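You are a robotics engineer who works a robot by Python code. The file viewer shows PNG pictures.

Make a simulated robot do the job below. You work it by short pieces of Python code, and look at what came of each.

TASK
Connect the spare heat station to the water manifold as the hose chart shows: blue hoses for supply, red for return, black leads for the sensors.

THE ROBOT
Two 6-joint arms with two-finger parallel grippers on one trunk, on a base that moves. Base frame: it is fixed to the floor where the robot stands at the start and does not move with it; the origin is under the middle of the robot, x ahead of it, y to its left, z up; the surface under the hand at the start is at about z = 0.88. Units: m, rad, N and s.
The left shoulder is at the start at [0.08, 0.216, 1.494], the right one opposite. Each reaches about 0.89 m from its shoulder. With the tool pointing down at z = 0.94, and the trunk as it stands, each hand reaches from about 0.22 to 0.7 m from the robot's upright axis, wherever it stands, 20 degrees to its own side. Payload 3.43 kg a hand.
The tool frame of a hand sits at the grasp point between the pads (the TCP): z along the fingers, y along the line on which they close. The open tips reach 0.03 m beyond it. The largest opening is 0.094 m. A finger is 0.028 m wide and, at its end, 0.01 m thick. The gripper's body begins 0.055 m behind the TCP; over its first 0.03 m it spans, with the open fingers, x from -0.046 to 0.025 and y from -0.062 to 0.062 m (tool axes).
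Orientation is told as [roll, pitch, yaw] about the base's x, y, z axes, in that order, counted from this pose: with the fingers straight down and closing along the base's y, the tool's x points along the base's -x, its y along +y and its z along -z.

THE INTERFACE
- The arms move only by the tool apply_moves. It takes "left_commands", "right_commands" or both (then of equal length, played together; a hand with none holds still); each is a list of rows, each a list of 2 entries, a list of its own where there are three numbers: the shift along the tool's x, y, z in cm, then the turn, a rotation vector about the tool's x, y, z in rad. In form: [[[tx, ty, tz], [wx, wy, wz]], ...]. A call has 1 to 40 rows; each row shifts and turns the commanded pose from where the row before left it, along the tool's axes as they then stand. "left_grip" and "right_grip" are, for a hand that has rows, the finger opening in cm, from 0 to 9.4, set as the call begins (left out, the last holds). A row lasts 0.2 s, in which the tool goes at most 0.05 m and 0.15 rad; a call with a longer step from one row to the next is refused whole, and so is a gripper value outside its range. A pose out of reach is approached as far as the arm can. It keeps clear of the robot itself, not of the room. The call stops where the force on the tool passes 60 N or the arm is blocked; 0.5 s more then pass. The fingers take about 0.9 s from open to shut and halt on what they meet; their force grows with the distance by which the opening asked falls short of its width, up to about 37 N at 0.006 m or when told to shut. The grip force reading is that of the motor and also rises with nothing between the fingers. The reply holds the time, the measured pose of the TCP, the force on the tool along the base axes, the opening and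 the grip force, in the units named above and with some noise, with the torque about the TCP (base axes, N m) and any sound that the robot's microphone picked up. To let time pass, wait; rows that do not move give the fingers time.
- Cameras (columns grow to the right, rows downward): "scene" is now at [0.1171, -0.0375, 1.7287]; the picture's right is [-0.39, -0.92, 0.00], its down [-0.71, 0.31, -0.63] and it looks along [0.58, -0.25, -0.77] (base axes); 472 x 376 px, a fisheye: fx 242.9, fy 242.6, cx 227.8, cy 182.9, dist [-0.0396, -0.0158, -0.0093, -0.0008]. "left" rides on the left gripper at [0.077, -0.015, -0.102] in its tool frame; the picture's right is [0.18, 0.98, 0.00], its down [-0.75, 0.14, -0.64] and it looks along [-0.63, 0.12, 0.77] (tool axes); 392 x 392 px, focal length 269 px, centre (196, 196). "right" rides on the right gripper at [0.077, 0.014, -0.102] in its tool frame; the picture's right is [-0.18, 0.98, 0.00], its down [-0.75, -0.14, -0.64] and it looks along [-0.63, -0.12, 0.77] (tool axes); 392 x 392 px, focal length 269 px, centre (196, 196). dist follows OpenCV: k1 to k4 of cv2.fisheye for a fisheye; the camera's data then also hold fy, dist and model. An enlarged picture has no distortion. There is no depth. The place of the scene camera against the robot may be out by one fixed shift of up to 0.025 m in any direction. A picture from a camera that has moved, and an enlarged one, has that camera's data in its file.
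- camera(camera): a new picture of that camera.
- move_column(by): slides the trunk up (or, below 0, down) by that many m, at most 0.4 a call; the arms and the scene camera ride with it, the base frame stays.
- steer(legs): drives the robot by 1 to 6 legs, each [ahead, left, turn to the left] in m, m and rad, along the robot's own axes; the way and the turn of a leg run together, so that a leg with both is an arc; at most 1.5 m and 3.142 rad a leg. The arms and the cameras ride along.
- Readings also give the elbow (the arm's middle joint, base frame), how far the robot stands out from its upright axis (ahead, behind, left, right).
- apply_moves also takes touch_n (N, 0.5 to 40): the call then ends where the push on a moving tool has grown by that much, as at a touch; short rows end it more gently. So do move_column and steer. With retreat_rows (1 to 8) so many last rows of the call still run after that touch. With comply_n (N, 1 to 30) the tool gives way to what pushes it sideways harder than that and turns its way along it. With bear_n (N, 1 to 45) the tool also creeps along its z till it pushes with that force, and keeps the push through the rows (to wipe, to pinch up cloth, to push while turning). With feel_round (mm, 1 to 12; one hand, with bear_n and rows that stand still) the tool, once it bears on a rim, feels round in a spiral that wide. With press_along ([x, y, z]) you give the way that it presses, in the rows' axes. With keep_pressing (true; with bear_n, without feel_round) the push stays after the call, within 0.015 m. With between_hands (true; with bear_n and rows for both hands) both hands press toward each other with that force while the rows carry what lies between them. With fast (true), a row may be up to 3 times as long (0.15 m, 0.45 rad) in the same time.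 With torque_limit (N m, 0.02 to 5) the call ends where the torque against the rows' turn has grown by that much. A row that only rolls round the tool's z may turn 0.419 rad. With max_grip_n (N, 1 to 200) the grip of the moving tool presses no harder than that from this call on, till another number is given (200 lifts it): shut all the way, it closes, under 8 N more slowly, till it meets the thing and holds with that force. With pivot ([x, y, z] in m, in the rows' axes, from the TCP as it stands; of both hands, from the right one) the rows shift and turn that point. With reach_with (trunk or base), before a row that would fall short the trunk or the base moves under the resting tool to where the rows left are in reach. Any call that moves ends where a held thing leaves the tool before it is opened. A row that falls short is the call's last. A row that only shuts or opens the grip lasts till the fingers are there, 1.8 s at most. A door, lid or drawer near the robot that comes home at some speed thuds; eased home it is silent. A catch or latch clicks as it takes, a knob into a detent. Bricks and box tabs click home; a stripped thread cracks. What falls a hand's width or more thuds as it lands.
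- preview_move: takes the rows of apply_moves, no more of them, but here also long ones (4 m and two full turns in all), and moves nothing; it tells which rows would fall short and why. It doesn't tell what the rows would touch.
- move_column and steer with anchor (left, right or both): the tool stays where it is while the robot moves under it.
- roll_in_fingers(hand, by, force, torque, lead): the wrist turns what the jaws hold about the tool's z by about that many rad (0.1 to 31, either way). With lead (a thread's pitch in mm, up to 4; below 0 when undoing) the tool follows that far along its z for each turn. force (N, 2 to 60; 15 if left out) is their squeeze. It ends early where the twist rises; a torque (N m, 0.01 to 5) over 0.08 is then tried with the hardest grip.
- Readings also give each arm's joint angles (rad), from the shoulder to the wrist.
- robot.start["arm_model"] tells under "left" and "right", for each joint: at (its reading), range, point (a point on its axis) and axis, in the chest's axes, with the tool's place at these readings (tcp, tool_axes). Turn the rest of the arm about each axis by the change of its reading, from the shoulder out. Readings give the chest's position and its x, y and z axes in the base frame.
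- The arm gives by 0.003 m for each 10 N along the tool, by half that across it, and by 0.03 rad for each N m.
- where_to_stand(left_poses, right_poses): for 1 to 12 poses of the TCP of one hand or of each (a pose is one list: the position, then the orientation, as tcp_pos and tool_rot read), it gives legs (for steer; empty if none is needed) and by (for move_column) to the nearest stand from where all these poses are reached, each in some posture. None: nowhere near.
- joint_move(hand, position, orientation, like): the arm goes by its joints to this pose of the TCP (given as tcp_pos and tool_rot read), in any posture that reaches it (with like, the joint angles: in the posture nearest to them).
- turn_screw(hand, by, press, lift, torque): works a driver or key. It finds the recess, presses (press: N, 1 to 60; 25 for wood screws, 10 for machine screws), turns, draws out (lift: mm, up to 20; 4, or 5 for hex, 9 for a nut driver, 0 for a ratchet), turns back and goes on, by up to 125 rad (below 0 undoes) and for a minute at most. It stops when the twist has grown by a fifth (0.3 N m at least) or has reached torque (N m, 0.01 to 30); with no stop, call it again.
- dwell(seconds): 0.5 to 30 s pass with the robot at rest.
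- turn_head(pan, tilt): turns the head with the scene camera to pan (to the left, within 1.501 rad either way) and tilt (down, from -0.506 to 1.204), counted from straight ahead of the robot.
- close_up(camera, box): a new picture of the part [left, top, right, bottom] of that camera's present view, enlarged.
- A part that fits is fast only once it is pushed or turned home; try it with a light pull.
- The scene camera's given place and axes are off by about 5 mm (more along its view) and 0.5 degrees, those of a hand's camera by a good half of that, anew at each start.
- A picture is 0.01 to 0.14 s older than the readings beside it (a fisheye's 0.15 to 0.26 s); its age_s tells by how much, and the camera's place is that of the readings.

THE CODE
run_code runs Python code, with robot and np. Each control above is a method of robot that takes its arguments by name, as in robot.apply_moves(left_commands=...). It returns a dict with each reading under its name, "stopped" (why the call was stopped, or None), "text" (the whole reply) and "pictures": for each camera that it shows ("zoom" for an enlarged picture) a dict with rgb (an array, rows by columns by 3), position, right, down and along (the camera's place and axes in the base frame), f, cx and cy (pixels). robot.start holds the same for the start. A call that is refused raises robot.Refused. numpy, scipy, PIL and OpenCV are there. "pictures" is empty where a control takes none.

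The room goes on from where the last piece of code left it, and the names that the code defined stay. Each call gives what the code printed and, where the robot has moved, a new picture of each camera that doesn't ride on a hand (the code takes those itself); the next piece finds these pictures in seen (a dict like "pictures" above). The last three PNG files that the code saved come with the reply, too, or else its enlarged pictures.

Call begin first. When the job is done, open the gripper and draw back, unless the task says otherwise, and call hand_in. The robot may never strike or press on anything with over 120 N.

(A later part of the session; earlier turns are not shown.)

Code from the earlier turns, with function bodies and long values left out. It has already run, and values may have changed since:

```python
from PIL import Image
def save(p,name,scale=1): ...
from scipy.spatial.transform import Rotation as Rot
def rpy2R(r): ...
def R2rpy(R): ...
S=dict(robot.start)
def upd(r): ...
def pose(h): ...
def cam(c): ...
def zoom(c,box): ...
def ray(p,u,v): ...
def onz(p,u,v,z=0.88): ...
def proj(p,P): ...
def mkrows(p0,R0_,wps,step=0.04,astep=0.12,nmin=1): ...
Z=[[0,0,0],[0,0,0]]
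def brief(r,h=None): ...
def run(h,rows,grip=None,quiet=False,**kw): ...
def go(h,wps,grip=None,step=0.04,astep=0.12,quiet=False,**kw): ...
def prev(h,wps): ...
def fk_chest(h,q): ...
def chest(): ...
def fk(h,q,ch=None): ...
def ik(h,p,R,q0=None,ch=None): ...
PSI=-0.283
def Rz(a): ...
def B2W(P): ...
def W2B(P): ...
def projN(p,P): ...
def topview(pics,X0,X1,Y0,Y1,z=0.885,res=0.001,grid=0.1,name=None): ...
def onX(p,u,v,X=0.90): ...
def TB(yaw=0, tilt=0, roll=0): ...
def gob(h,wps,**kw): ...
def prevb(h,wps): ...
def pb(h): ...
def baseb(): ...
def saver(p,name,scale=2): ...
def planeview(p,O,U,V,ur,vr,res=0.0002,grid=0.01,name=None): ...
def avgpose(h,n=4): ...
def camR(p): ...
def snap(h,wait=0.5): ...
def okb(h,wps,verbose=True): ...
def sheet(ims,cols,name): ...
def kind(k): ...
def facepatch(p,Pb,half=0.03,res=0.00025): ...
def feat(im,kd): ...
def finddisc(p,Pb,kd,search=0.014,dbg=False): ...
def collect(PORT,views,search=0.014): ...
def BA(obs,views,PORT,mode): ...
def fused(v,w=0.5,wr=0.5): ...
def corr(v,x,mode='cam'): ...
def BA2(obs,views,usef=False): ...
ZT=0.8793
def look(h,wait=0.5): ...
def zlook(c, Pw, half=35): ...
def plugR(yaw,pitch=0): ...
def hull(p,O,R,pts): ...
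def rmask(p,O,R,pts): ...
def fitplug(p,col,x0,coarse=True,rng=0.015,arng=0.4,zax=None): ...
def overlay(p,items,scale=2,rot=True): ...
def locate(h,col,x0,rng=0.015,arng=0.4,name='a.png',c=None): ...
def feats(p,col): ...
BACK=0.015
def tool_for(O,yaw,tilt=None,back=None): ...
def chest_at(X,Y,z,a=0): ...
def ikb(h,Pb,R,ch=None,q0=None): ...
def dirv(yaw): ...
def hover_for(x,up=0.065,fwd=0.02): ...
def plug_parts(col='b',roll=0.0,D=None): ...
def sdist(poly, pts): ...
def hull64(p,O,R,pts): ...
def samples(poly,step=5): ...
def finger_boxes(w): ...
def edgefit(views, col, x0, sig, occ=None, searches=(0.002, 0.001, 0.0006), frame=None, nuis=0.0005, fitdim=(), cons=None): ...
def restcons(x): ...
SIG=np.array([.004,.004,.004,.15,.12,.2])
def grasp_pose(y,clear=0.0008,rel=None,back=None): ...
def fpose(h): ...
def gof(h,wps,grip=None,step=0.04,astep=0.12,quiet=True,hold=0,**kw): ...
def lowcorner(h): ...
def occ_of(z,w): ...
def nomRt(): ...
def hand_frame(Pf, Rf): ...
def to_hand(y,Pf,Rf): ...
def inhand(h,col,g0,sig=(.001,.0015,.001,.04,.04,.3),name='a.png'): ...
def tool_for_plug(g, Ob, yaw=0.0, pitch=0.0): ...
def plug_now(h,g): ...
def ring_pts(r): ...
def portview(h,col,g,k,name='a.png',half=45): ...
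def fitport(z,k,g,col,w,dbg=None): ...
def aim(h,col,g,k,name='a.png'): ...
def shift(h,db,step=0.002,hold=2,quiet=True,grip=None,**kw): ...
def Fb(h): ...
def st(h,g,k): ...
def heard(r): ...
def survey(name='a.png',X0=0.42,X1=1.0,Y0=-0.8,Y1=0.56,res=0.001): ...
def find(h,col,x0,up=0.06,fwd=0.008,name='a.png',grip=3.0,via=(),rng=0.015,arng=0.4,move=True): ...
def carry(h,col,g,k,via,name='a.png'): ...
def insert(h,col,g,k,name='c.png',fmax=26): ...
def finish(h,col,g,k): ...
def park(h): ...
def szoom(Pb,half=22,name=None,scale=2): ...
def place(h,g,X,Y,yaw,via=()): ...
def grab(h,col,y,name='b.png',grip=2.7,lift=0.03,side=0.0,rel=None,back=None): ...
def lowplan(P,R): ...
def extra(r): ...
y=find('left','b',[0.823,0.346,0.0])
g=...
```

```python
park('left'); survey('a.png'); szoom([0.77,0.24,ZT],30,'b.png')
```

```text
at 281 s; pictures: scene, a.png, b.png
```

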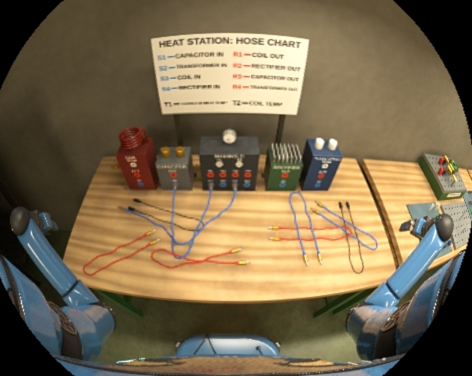

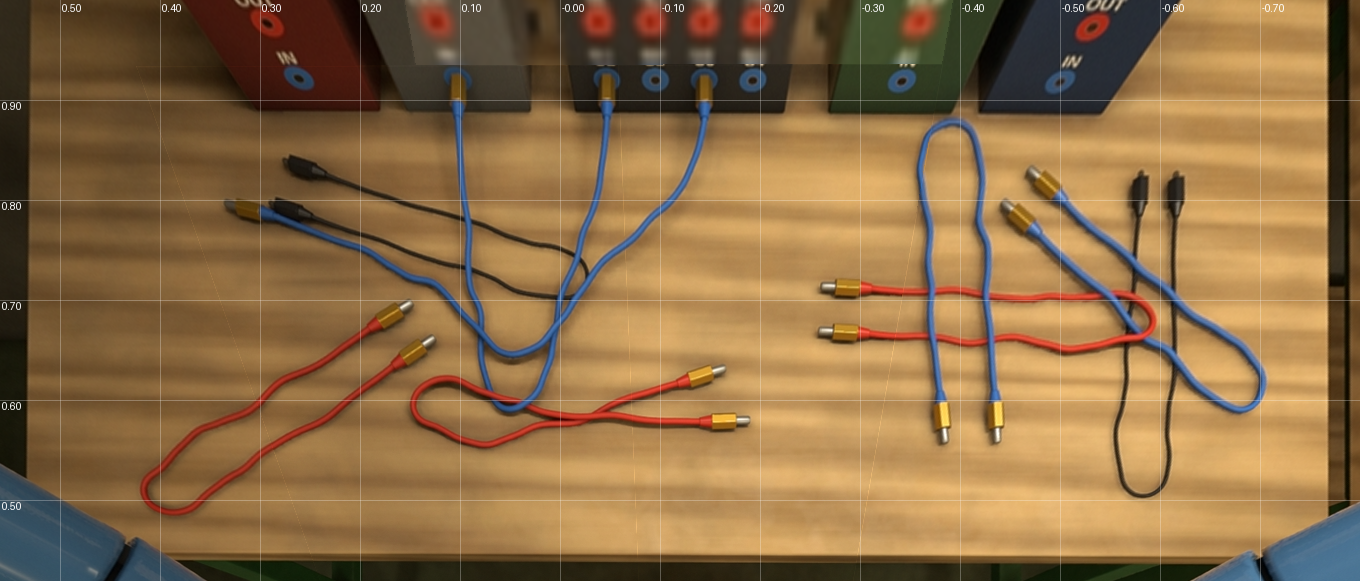

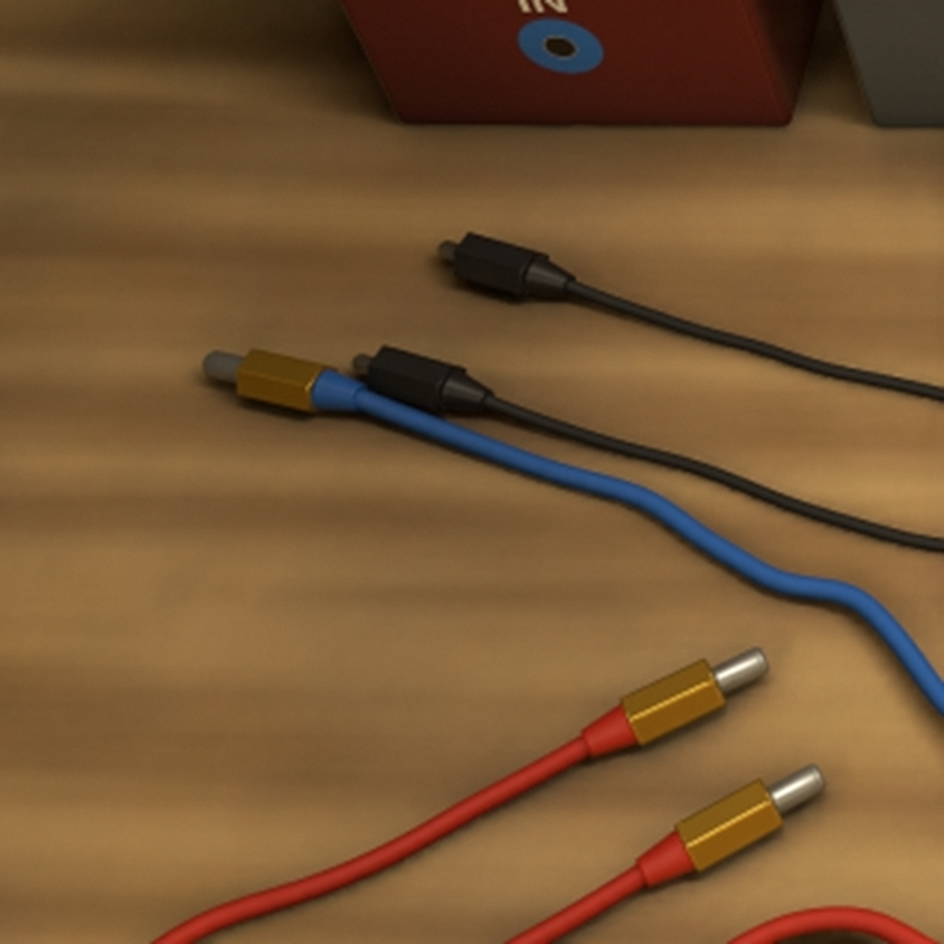

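```python
BOXES=[(0.890,1.00,0.181,0.301,0.29),(0.890,1.00,0.031,0.151,0.19),(0.890,1.00,-0.224,-0.014,0.26),(0.890,1.00,-0.389,-0.269,0.19),(0.890,1.00,-0.539,-0.419,0.24)]
def gpts(h,w=0.03):
    def bx(x0,x1,y0,y1,z0,z1): return np.array([[x,y,z] for x in np.linspace(x0,x1,3) for y in np.linspace(y0,y1,5) for z in np.linspace(z0,z1,3)])
    cy=-0.015 if h=='left' else 0.014
    return np.r_[bx(-.014,.014,-w/2-.015,w/2+.015,-.05,.03),bx(-.026,.026,-.052,.052,-.105,-.052),bx(-.046,-.025,-.03,.03,-.093,-.058),bx(-.034,.034,-.034,.034,-.135,-.105),bx(.065,.098,cy-.018,cy+.018,-.128,-.094),bx(-.04,.04,-.04,.04,-.245,-.165)]
def clearance(h,Pb,R,w=0.03):
    Q=np.array(Pb)+(gpts(h,w)@R.T)@Rz(PSI); best=1
    for x0,x1,y0,y1,H in BOXES:
        d=np.stack([np.maximum(x0-Q[:,0],Q[:,0]-x1),np.maximum(y0-Q[:,1],Q[:,1]-y1),Q[:,2]-ZT-H],1)
        best=min(best,np.min(np.where(d.max(1)<0,d.max(1),np.linalg.norm(np.maximum(d,0),axis=1))))
    return best
def pathclear(h,wps,w=0.03):
    P,R=pose(h); P=W2B(P); best=1
    for P1,R1 in wps:
        rv=Rot.from_matrix(R.T@R1).as_rotvec()
        for t in np.linspace(0,1,9)[1:]: best=min(best,clearance(h,P+t*(np.array(P1)-P),R@Rot.from_rotvec(rv*t).as_matrix(),w))
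        P,R=np.array(P1),R1
    return best
def okb(h,wps,verbose=True):
    cl=pathclear(h,wps)
    if cl<0.008: print('CLEARANCE',round(cl,4)); return False
    p,R=pose(h)
    r=robot.preview_move(**{h+'_commands':mkrows(p,R,[(B2W(a),b) for a,b in wps],0.06,0.25)[:40]})
    ok='every row is in reach' in r['text']
    if not ok and verbose: print('PREVIEW',r['text'][:400])
    return ok
x0=[0.836,0.265,1.27]
print(clearance('left',*hover_for(x0,0.06,0.008)),clearance('left',*tool_for([0.836,0.265,ZT+0.007],1.27)))
y=find('left','k',x0,via=[([0.76,0.28,1.0],TB(1.1,0.4))],rng=0.01)
g=grab('left','k',y) if y is not None else None
if g is not None: place('left',g,0.865,0.43,1.3,via=[([0.828,0.34,0.925],1.27)])
```

```text
0.007923629655068543 0.010293876638471144
CLEARANCE 0.0079
at 281 s; pictures: none, as the robot has not moved
```

```python
w=[([0.76,0.28,1.0],TB(1.1,0.4)),hover_for([0.826,0.265,1.2],0.06,0.008)]
if okb('left',w):
    gof('left',w,grip=3.0,hold=1)
    y=find('left','k',x0,rng=0.01,move=False)
    if y is not None:
        y2=y.copy(); print(clearance('left',*grasp_pose(y)))
        g=grab('left','k',y)
        if g is not None: place('left',g,0.865,0.43,1.3,via=[([0.828,0.34,0.925],1.27)])
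```

```text
found [ 0.8368  0.2663  0.8854  1.2598 -0.0308  0.0072] inl 0.95 n 129 q 0.63 0.68
0.009068774514359279
low 0.0004  [-0.1  0.3  2.5]
before closing [0.0138 0.0016 0.002  0.0019 0.0085 0.0062] inl 0.79
in hand [ 0.0147 -0.0007  0.002   0.0069  0.0005  0.0119] 0.7384615384615385 65 w 0.0143
PREVIEW left hand would fall short: row 4, 5 (row 4: the arm is stretched; short by 0.02 m and 0.0 rad; the last pose is in reach with the trunk moved by -0.1 m; with reach_with the robot looks for a place from which the rows are in reach)
at 293 s; pictures: scene, a.png, b.png
```

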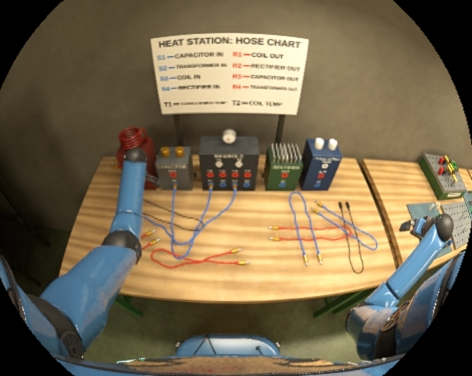

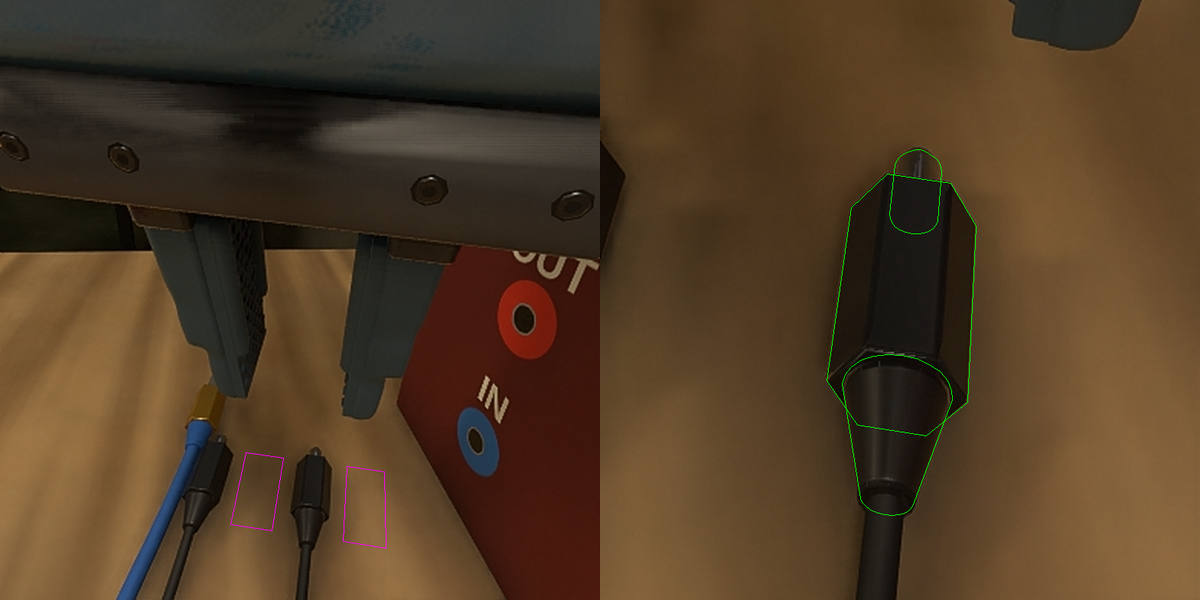

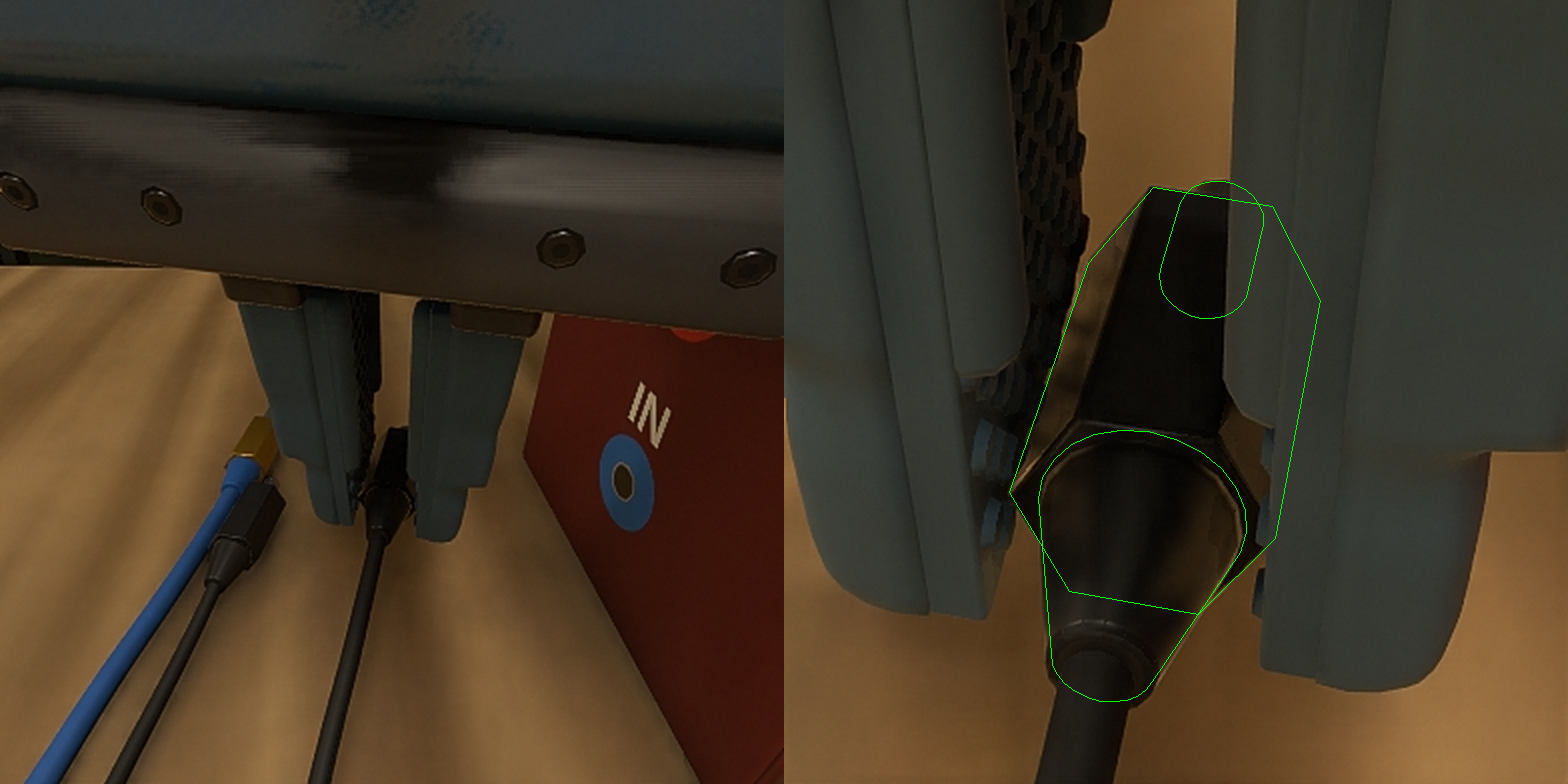

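```python
print(place('left',g,0.842,0.41,1.2,via=[([0.828,0.34,0.925],1.27)]))
y=find('left','b',[0.794,0.319,1.35],rng=0.01)
```

```text
True
found [ 0.7926  0.3186  0.8858  1.3207  0.003  -0.0064] inl 0.99 n 153 q 0.67 0.84
at 300 s; pictures: scene, a.png
```

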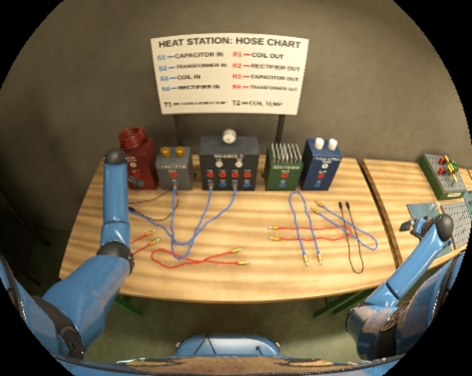

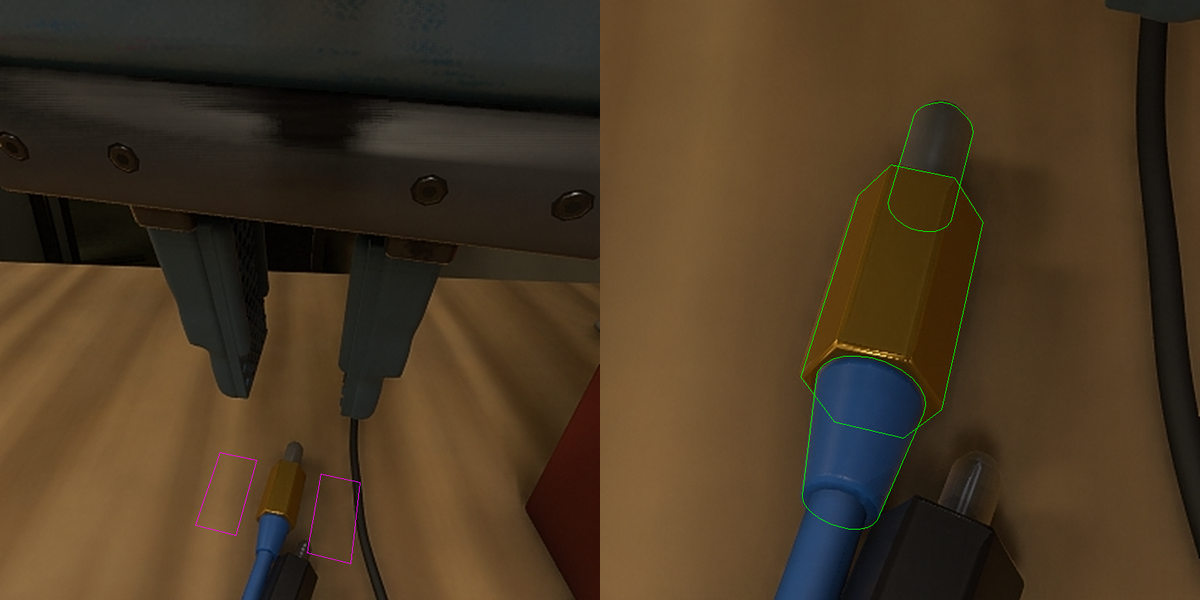

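```python
g=grab('left','b',y,back=0.008,grip=2.5)
if g is not None:
    print(place('left',g,0.745,0.335,1.45,via=[([0.775,0.335,0.915],1.35)]))
    y=find('left','k',[0.793,0.279,1.27],rng=0.01,name='c.png')
```

```text
low 0.0003  [-0.1  0.3  1. ]
before closing [ 0.0066  0.0006  0.0007 -0.0053 -0.0015 -0.0087] inl 0.90
in hand [ 0.0076 -0.0007  0.0004 -0.003  -0.0007  0.0047] 0.9655172413793104 87 w 0.0141
True
found [ 0.7965  0.2783  0.8863  1.0167 -0.0335  0.8472] inl 0.69 n 130 q 0.73 0.77
at 315 s; pictures: scene, b.png, c.png
```

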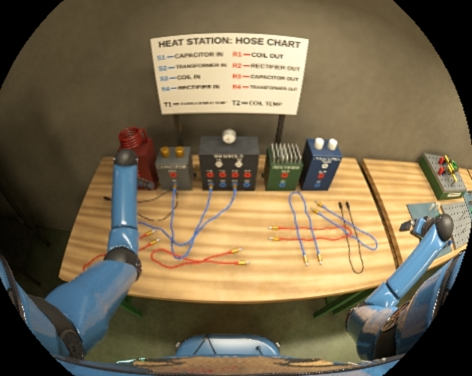

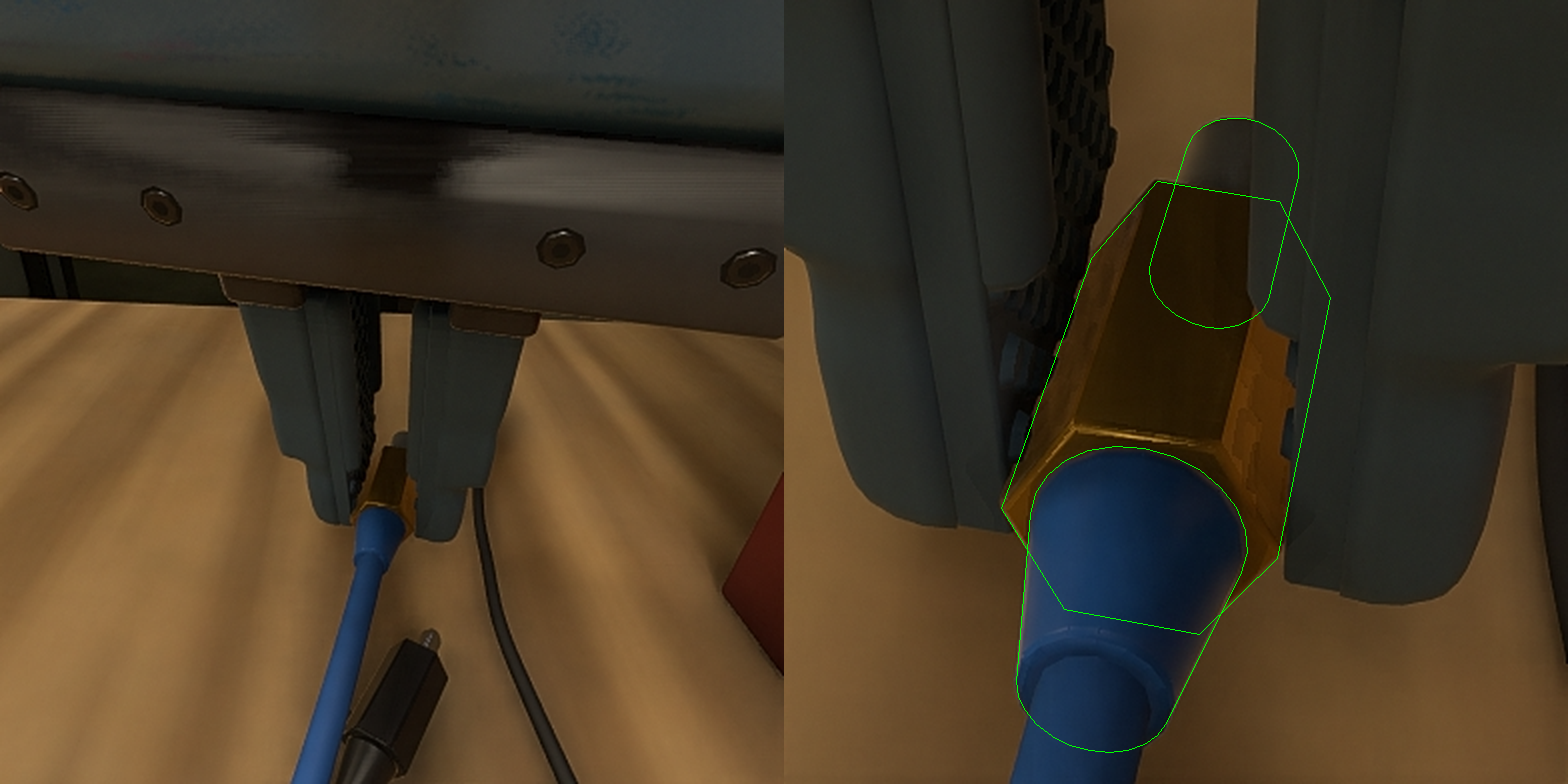

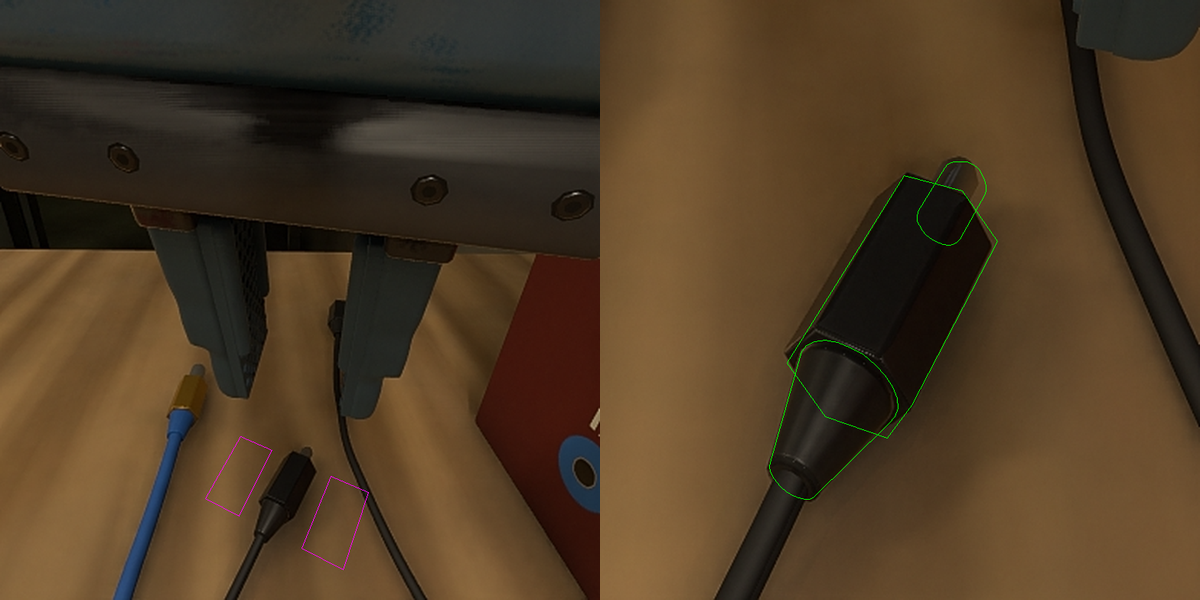

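```python
def find(h,col,x0,up=0.06,fwd=0.008,name='a.png',grip=3.0,via=(),rng=0.015,arng=0.4,move=True):
    if move:
        w=list(via)+[hover_for(x0,up,fwd)]
        if not okb(h,w): return None
        gof(h,w,grip=grip,hold=1)
    c=look(h); x,q=fitplug(c,col,x0,True,rng,arng)
    if np.linalg.norm(x[:2]-np.array(x0[:2]))>rng*1.6+0.005: print('coarse fit strayed',x,q); saver(c,name); return None
    z=zlook(c,B2W([x[0]-0.012*np.cos(x[2]),x[1]-0.012*np.sin(x[2]),ZT+0.007]),55)
    x2,q2=fitplug(z,col,x,False); best=None
    for pt,ro,la,dy in ((0,0,0,0),(0,0,0.0012,0.04),(0,0,-0.0012,-0.04),(-0.1,0,0,0),(0,0.5,0,0),(0.1,0,0,0)):
        o=np.r_[x2[:2],0]+Rz(x2[2])@[pt*0.02,la,0]
        xs=[o[0],o[1],ZT+0.007,x2[2]+dy,pt,ro]
        res=edgefit([z],col,xs,SIG,searches=(0.0025,0.0015,0.001,0.0006) if la==0 else (0.0012,0.001,0.0006),cons=restcons,occ=[occ_of(z,S[h+'_width'])])
        if best is None or res[1]['inl']>best[1]['inl']: best=res
        if best[1]['inl']>0.9: break
    y,info,ims=best; print('found',y,'inl %.2f n %d'%(info['inl'],info['n']),'q %.2f %.2f'%(q,q2))
    P,R=grasp_pose(y); fb=[(B2W(P),R,[b[b[:,2]>0] for b in finger_boxes(0.027)],(255,0,255))]
    sheet([overlay(c,fb,2).resize((600,600),Image.LANCZOS),ims[0].resize((600,600),Image.LANCZOS)],2,name)
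    return y if info['inl']>0.7 else None
y=find('left','k',[0.796,0.279,1.05],rng=0.005,move=False)
g=grab('left','k',y) if y is not None else None
if g is not None:
    print(place('left',g,0.787,0.425,1.45,via=[([0.792,0.34,0.92],1.35)]))
    y=find('left','b',[0.745,0.335,1.45],name='c.png')
```

```text
found [ 0.7959  0.2789  0.8859  1.0419 -0.0284  0.0042] inl 0.93 n 131 q 0.72 0.78
low 0.0010  [0.2 0.2 0.6]
before closing [ 0.0134  0.0002  0.0017 -0.0106  0.0052  0.0387] inl 0.88
in hand [ 0.0153 -0.0009  0.0021  0.0038 -0.0077  0.0453] 0.8 65 w 0.0143
True
found [ 0.7451  0.3351  0.8855  1.446   0.0017 -0.0082] inl 0.99 n 153 q 0.65 0.82
at 332 s; pictures: scene, a.png, b.png, c.png
```

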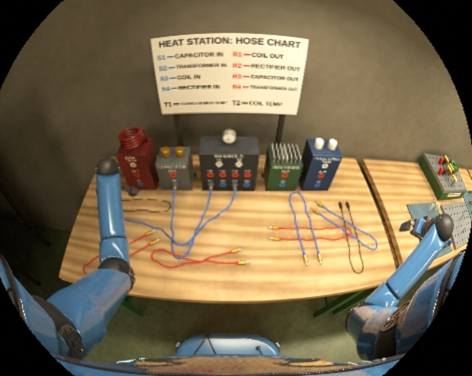

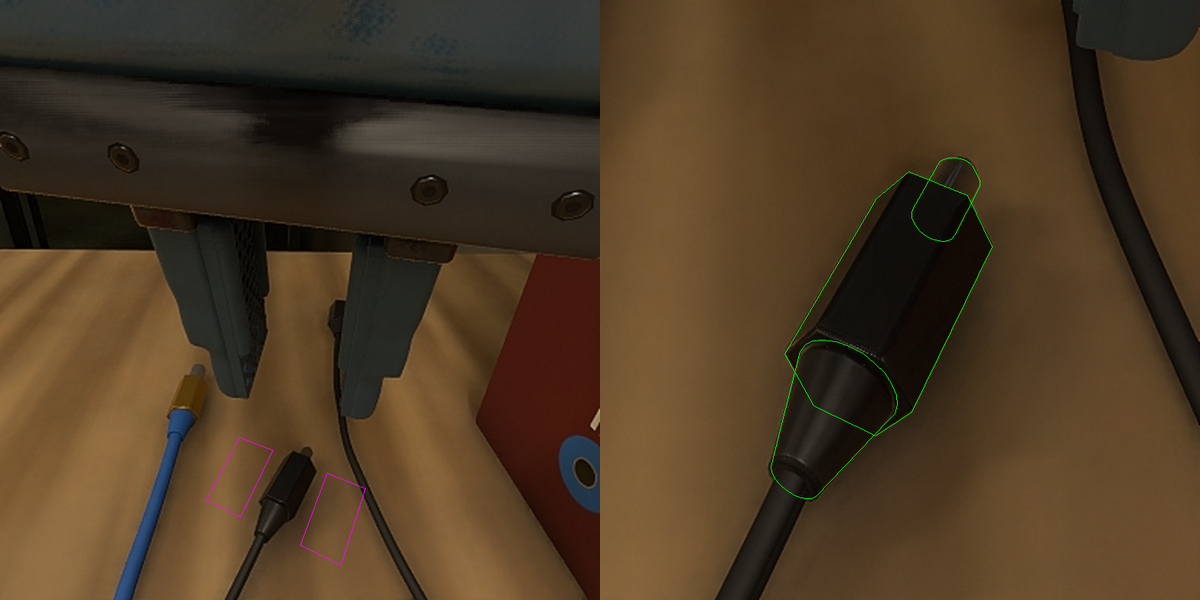

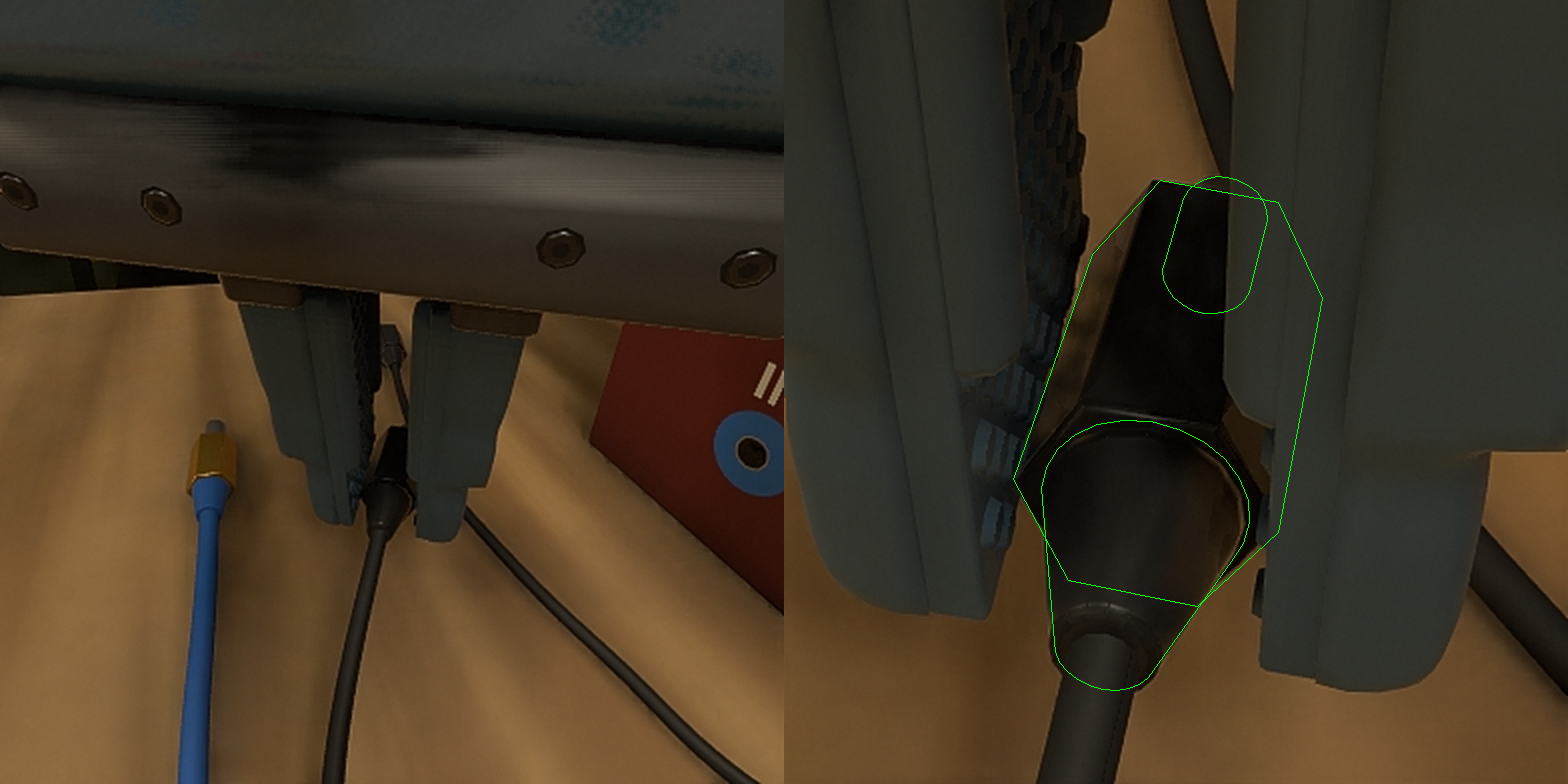

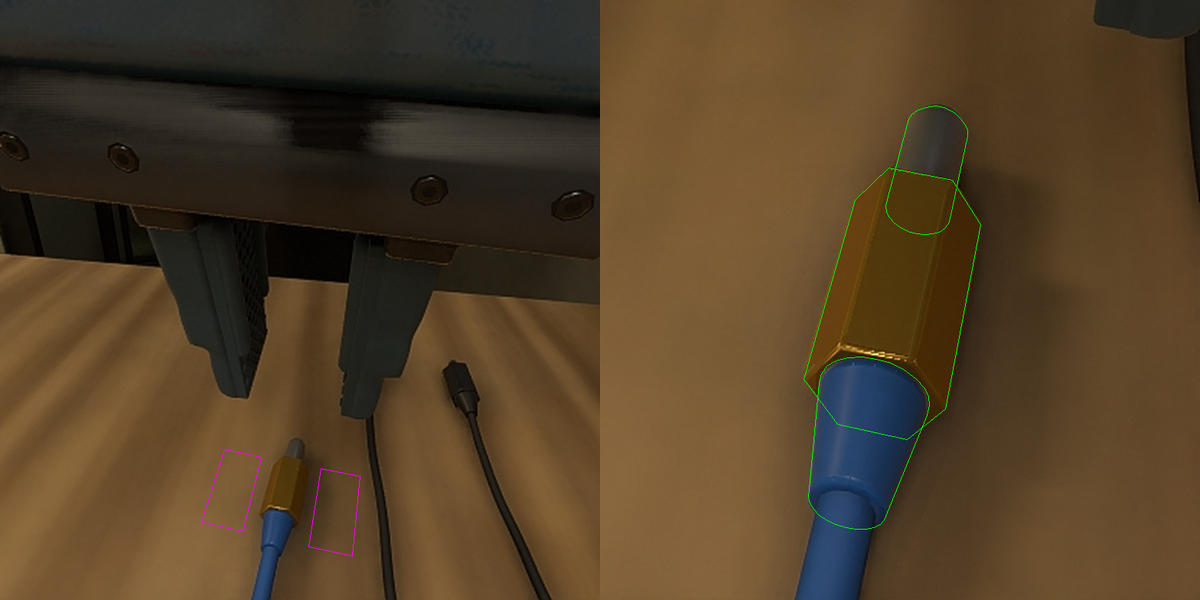

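```python
g=grab('left','b',y)
if g is not None: g=carry('left','b',g,'coil_in',[([0.78,0.30,0.935],0.9),([0.815,0.26,0.935],0.3)])
if g is not None:
    ok=insert('left','b',g,'coil_in'); print(ok)
    if ok: park('left'); survey('a.png')
```

```text
low 0.0003  [-0.9  0.5  2.2]
before closing [ 0.0154 -0.0002  0.0009 -0.0006 -0.0043  0.0117] inl 0.93
in hand [ 0.0156 -0.0007  0.0005 -0.002  -0.0046  0.0147] 0.9880952380952381 84 w 0.0143
carried; F [-0.5 -0.2 -0.2] w 0.0143 None
g [ 0.0156 -0.0006  0.0005  0.0046 -0.0023  0.0267] inl 0.94 | port off [0.     0.0002 0.    ] q 0.95 vis 0.30 | port-tip [ 0.0158 -0.0009  0.0001] yaw 0.004 pitch 0.006
g [ 0.0156 -0.0005  0.0005  0.007  -0.0018  0.0304] inl 0.98 | port off [0.     0.0003 0.0001] q 0.97 vis 0.27 | port-tip [ 0.0083 -0.0002 -0.    ] yaw 0.006 pitch 0.006
   >> heard: snap
-14.9:0(-1,-1) -13.0:-0(-1,0) -10.8:-0(1,-1) -10.6:2(0,-1) -9.4:3(1,-2) -8.5:6(-1,-2) -5.5:3(1,-2) -4.2:8(-1,-1) -4.0:9(0,-0) -2.7:12(1,0) -3.7:15(1,0) 1.3:11(1,-2)
  O-port [ 1.3224  0.6749 -0.8361] yaw 0.007 pitch -0.009 F [-11.4   0.6  -2. ] M [0.   0.31 0.03] w 0.0143
  O-port [ 0.1549  0.9212 -0.9009] yaw 0.008 pitch 0.005 F [ 4.1  0.2 -3.7] M [ 0.06 -0.01  0.05] w 0.0143
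pull test HELD
True
at 365 s; pictures: scene, b.png, c.png, a.png
```

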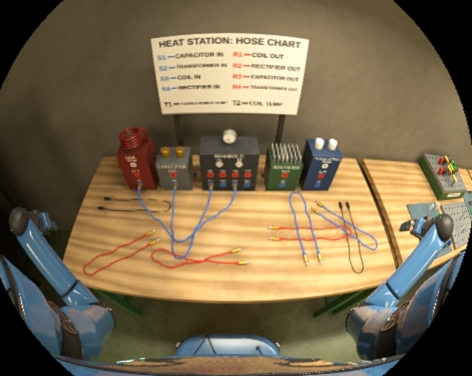

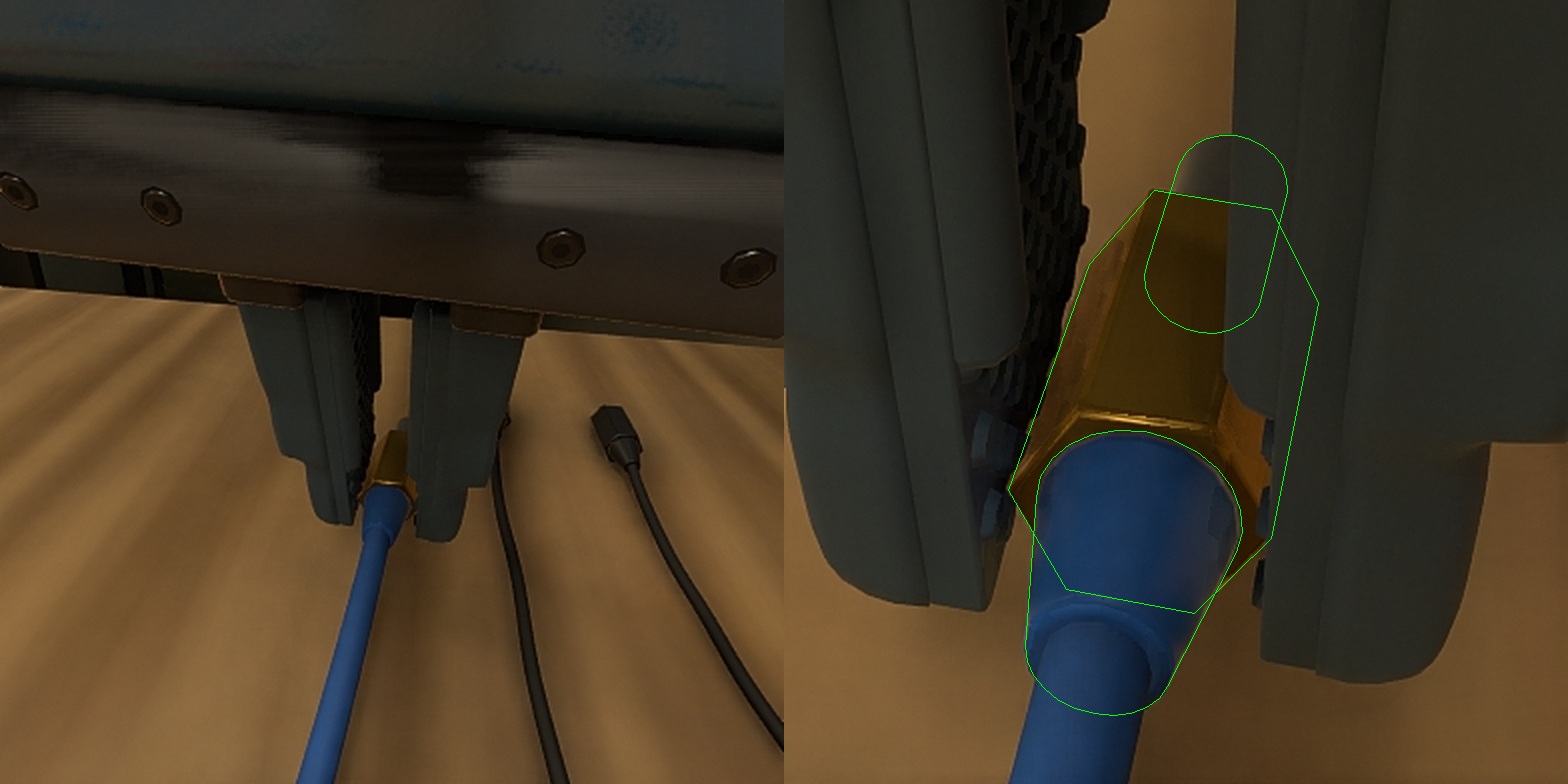

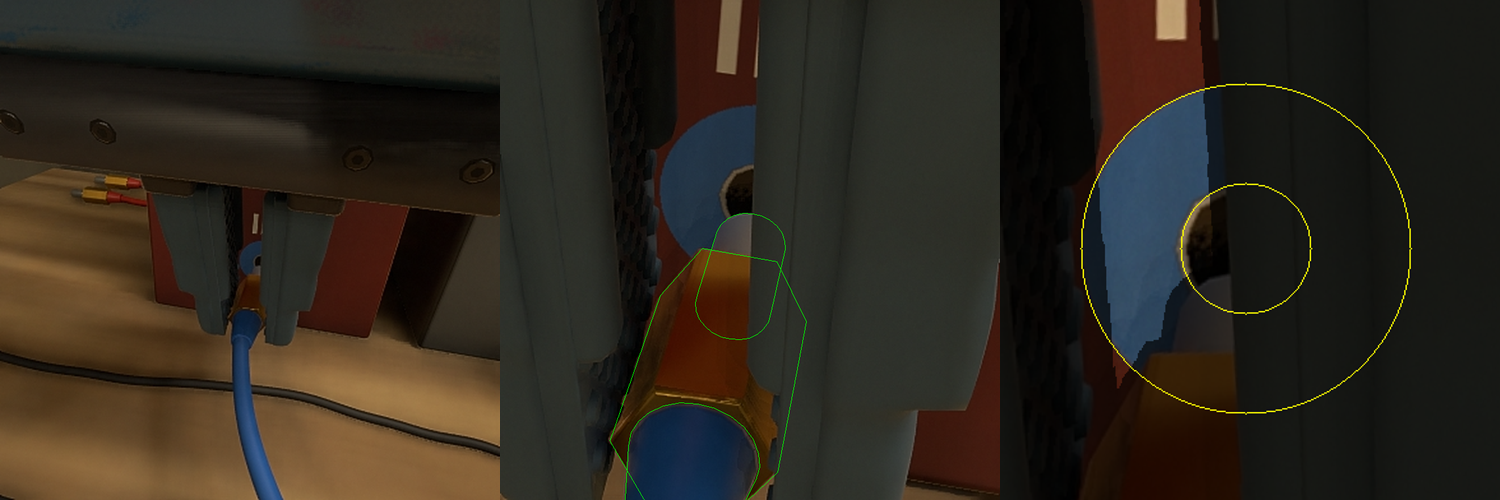

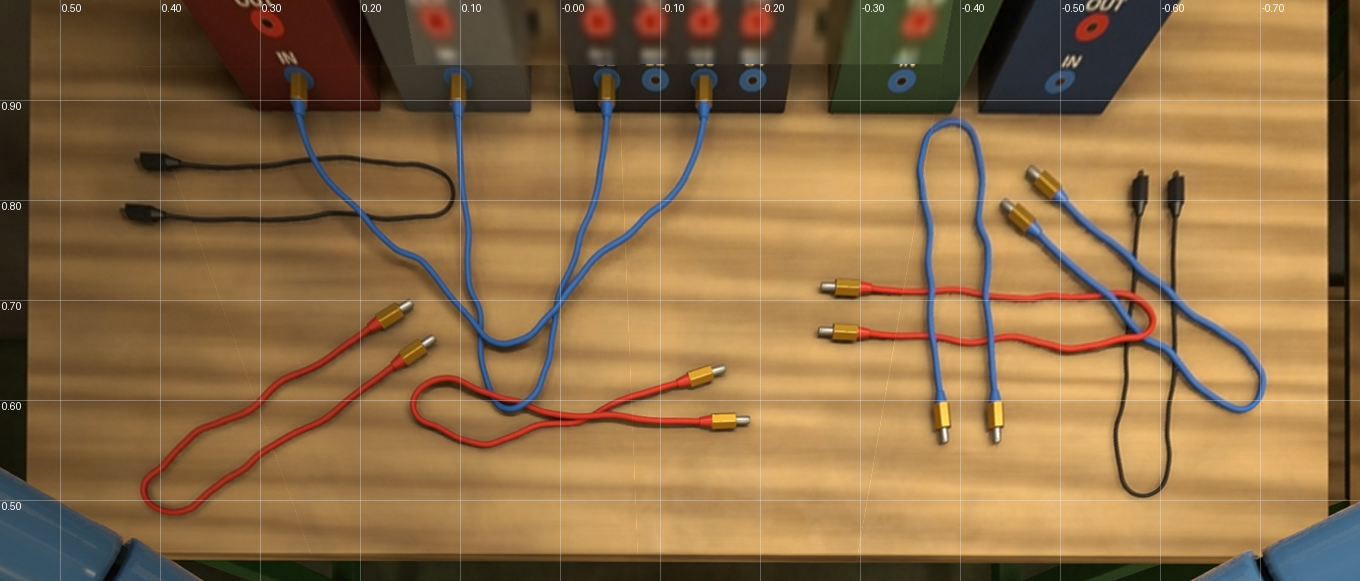

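```python
def vpose(X,Y,yaw,hgt,tilt=0.0):
    R=TB(yaw,tilt); T=np.array([X,Y,ZT+hgt+0.014*abs(np.sin(tilt))]); return T-0.03*W2B(R[:,2]),R
def vgrab(h,X,Y,yaw,grip=2.8,tilt=0.0,lift=0.03,force=200):
    w=[vpose(X,Y,yaw,0.045,tilt),vpose(X,Y,yaw,0.018,tilt)]
    if not okb(h,w+[vpose(X,Y,yaw,0.0,tilt)]): return False
    gof(h,w,grip=grip,hold=2,step=0.02)
    r=gof(h,[vpose(X,Y,yaw,0.0003,tilt)],step=0.002,touch_n=3); low=lowcorner(h); print('low %.4f'%low)
    if low>0.003: saver(look(h),'b.png'); print('NOT CLOSED'); return False
    run(h,[Z]*8,grip=0.0,quiet=True,max_grip_n=force); shift(h,[0,0,lift],step=0.01); print('w',S[h+'_width'],S[h+'_gripper_force']); return True
def vplace(h,X,Y,yaw,via=(),tilt=0.0,grip=2.8):
    w=[vpose(*v,tilt) for v in via]+[vpose(X,Y,yaw,0.03,tilt),vpose(X,Y,yaw,0.01,tilt)]
    if not okb(h,w): return False
    r=gof(h,w,step=0.025,astep=0.1,hold=2)
    if r['stopped']: print(r['stopped']); return False
    gof(h,[vpose(X,Y,yaw,0.001,tilt)],step=0.002,touch_n=3)
    run(h,[Z]*3,grip=grip,quiet=True,max_grip_n=200); shift(h,[0,0,0.05],step=0.02,hold=0); return True
for Y in (-0.38,):
    for hg in (0,0.05): print(ikb('right',*vpose(0.585,Y,0,hg,0.1)))
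    print(ikb('right',*vpose(0.52,-0.2,-1.57,0.03,0.1)))
w=[([0.60,-0.50,1.02],TB(0,0.4)),vpose(0.60,-0.40,0,0.06,0.15)]
if okb('right',w):
    gof('right',w,grip=7,hold=1); c=look('right')
    z=zlook(c,B2W([0.585,-0.405,ZT+0.007]),70); saver(c,'a.png')
    topview([c,z],0.54,0.64,-0.47,-0.35,z=ZT+0.007,res=0.0002,grid=0.01,name='b.png')
```

```text
(array([ 0.1471, -0.047 ,  0.    ,  1.9892,  0.0149, -1.8432, -0.1402]), np.float64(1.4079273209137763e-09), np.float64(0.16397062662965656))
(array([ 0.1471, -0.0001,  0.    ,  2.1038,  0.0158, -2.0045, -0.1376]), np.float64(2.0273560820062642e-06), np.float64(0.002583955728075793))
(array([-0.4991, -0.073 ,  0.    ,  2.0907, -0.0999, -2.0071,  2.0259]), np.float64(0.013568886123786436), np.float64(4.440892098500626e-16))
at 368 s; pictures: scene, a.png, b.png
```

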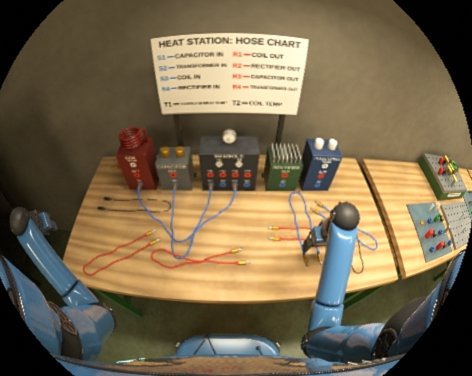

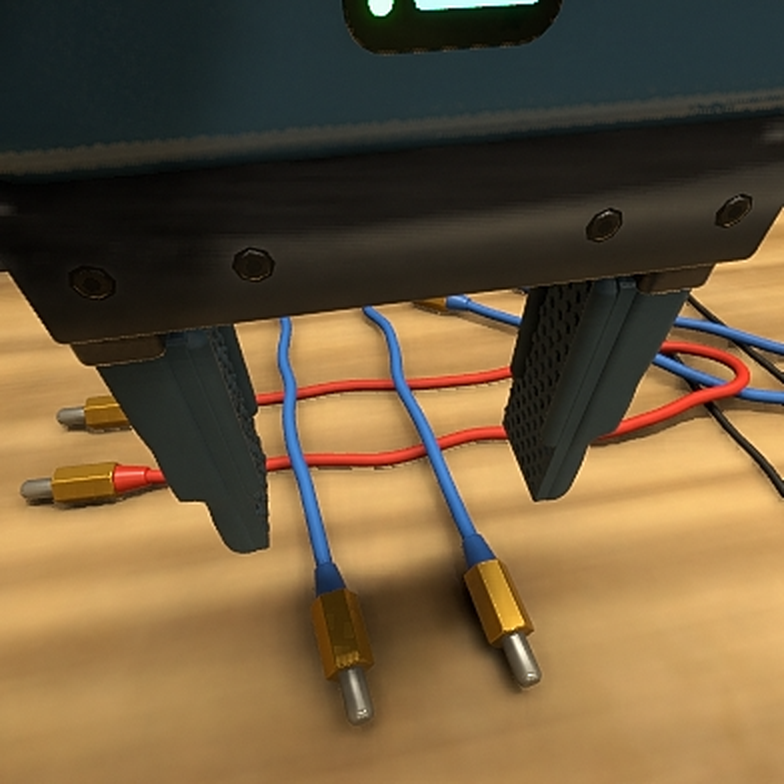

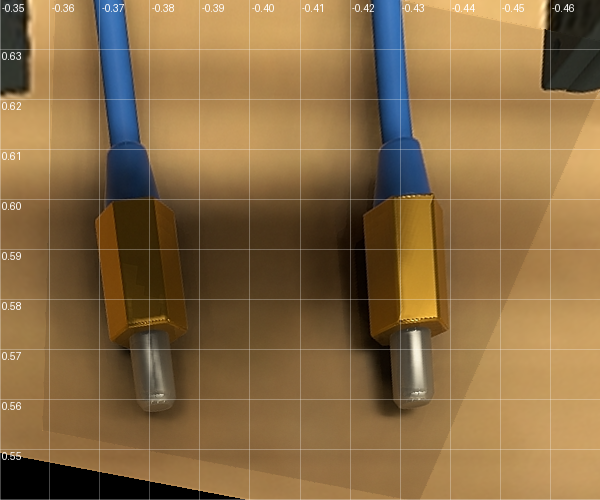

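```python
r=upd(robot.move_column(by=0.08)); extra(r); print(S['chest position'])
if vgrab('right',0.5845,-0.3785,0.08,tilt=0.05):
    print(vplace('right',0.525,-0.25,-1.45,via=[(0.54,-0.33,-0.7,0.035)],tilt=0.05))
    y=find('right','b',[0.524,-0.238,1.69],via=[([0.54,-0.28,0.99],TB(0,0.3))])
```

```text
[0.1154, -0.1551, 1.4776]
low 0.0002
w 0.0143 37.0
True
found [ 0.5148 -0.243   0.8858  2.4825 -0.0071  0.0272] inl 0.96 n 149 q 0.69 0.87
at 392 s; pictures: scene, a.png
```

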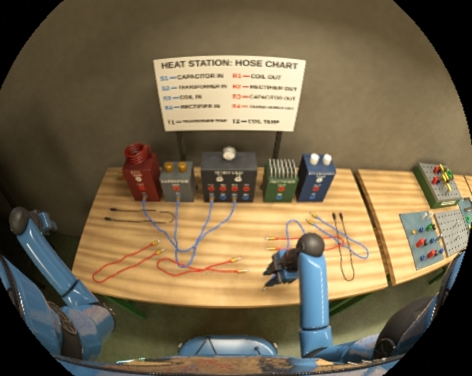

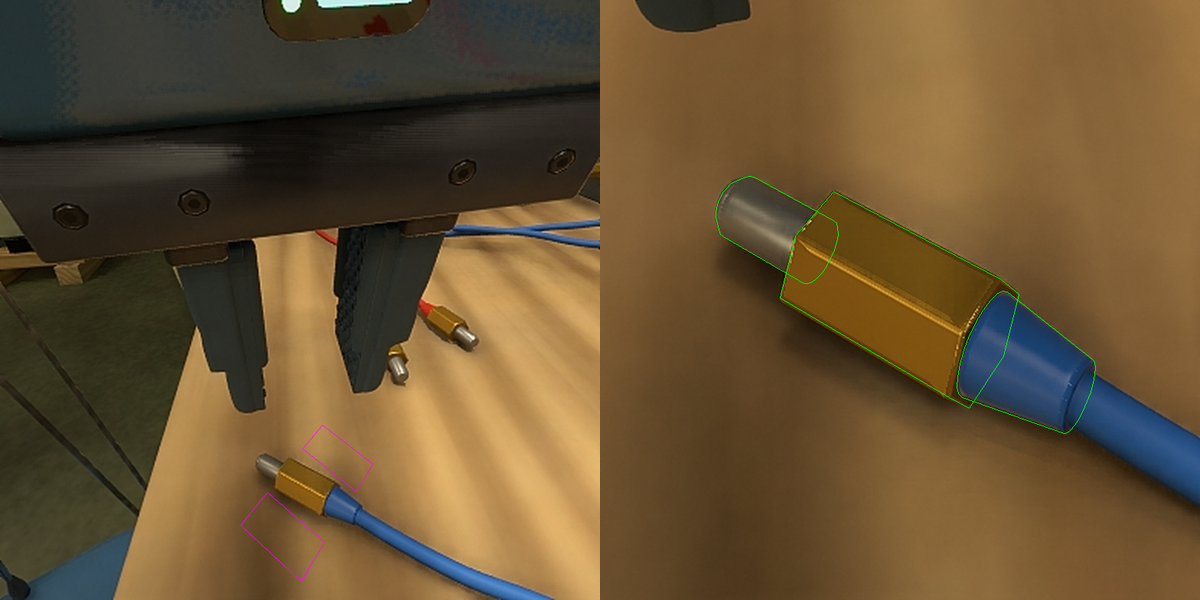

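```python
P,R=grasp_pose(y)
print(ikb('right',P,R,q0=S['right_joint angles']),ikb('right',P+[0,0,0.035],R,q0=S['right_joint angles']))
g=grab('right','b',y)
```

```text
(array([-0.0753,  0.0086,  0.    ,  1.6473,  0.254 , -1.9168, -2.35  ]), np.float64(2.946861867564256e-09), np.float64(0.09037394996675441)) (array([-0.0756,  0.0046,  0.    ,  1.7572,  0.2659, -2.0071, -2.32  ]), np.float64(0.0030689862843548865), np.float64(8.43769498715119e-15))
low 0.0006 touch [ 0.4 -0.5  1.2]
before closing [ 0.0149  0.0006  0.0015  0.0053 -0.0034  0.0269] inl 0.92
in hand [ 0.0153 -0.0008  0.0014  0.0069  0.0004  0.0192] 0.9402985074626866 67 w 0.0144
at 401 s; pictures: scene, b.png
```

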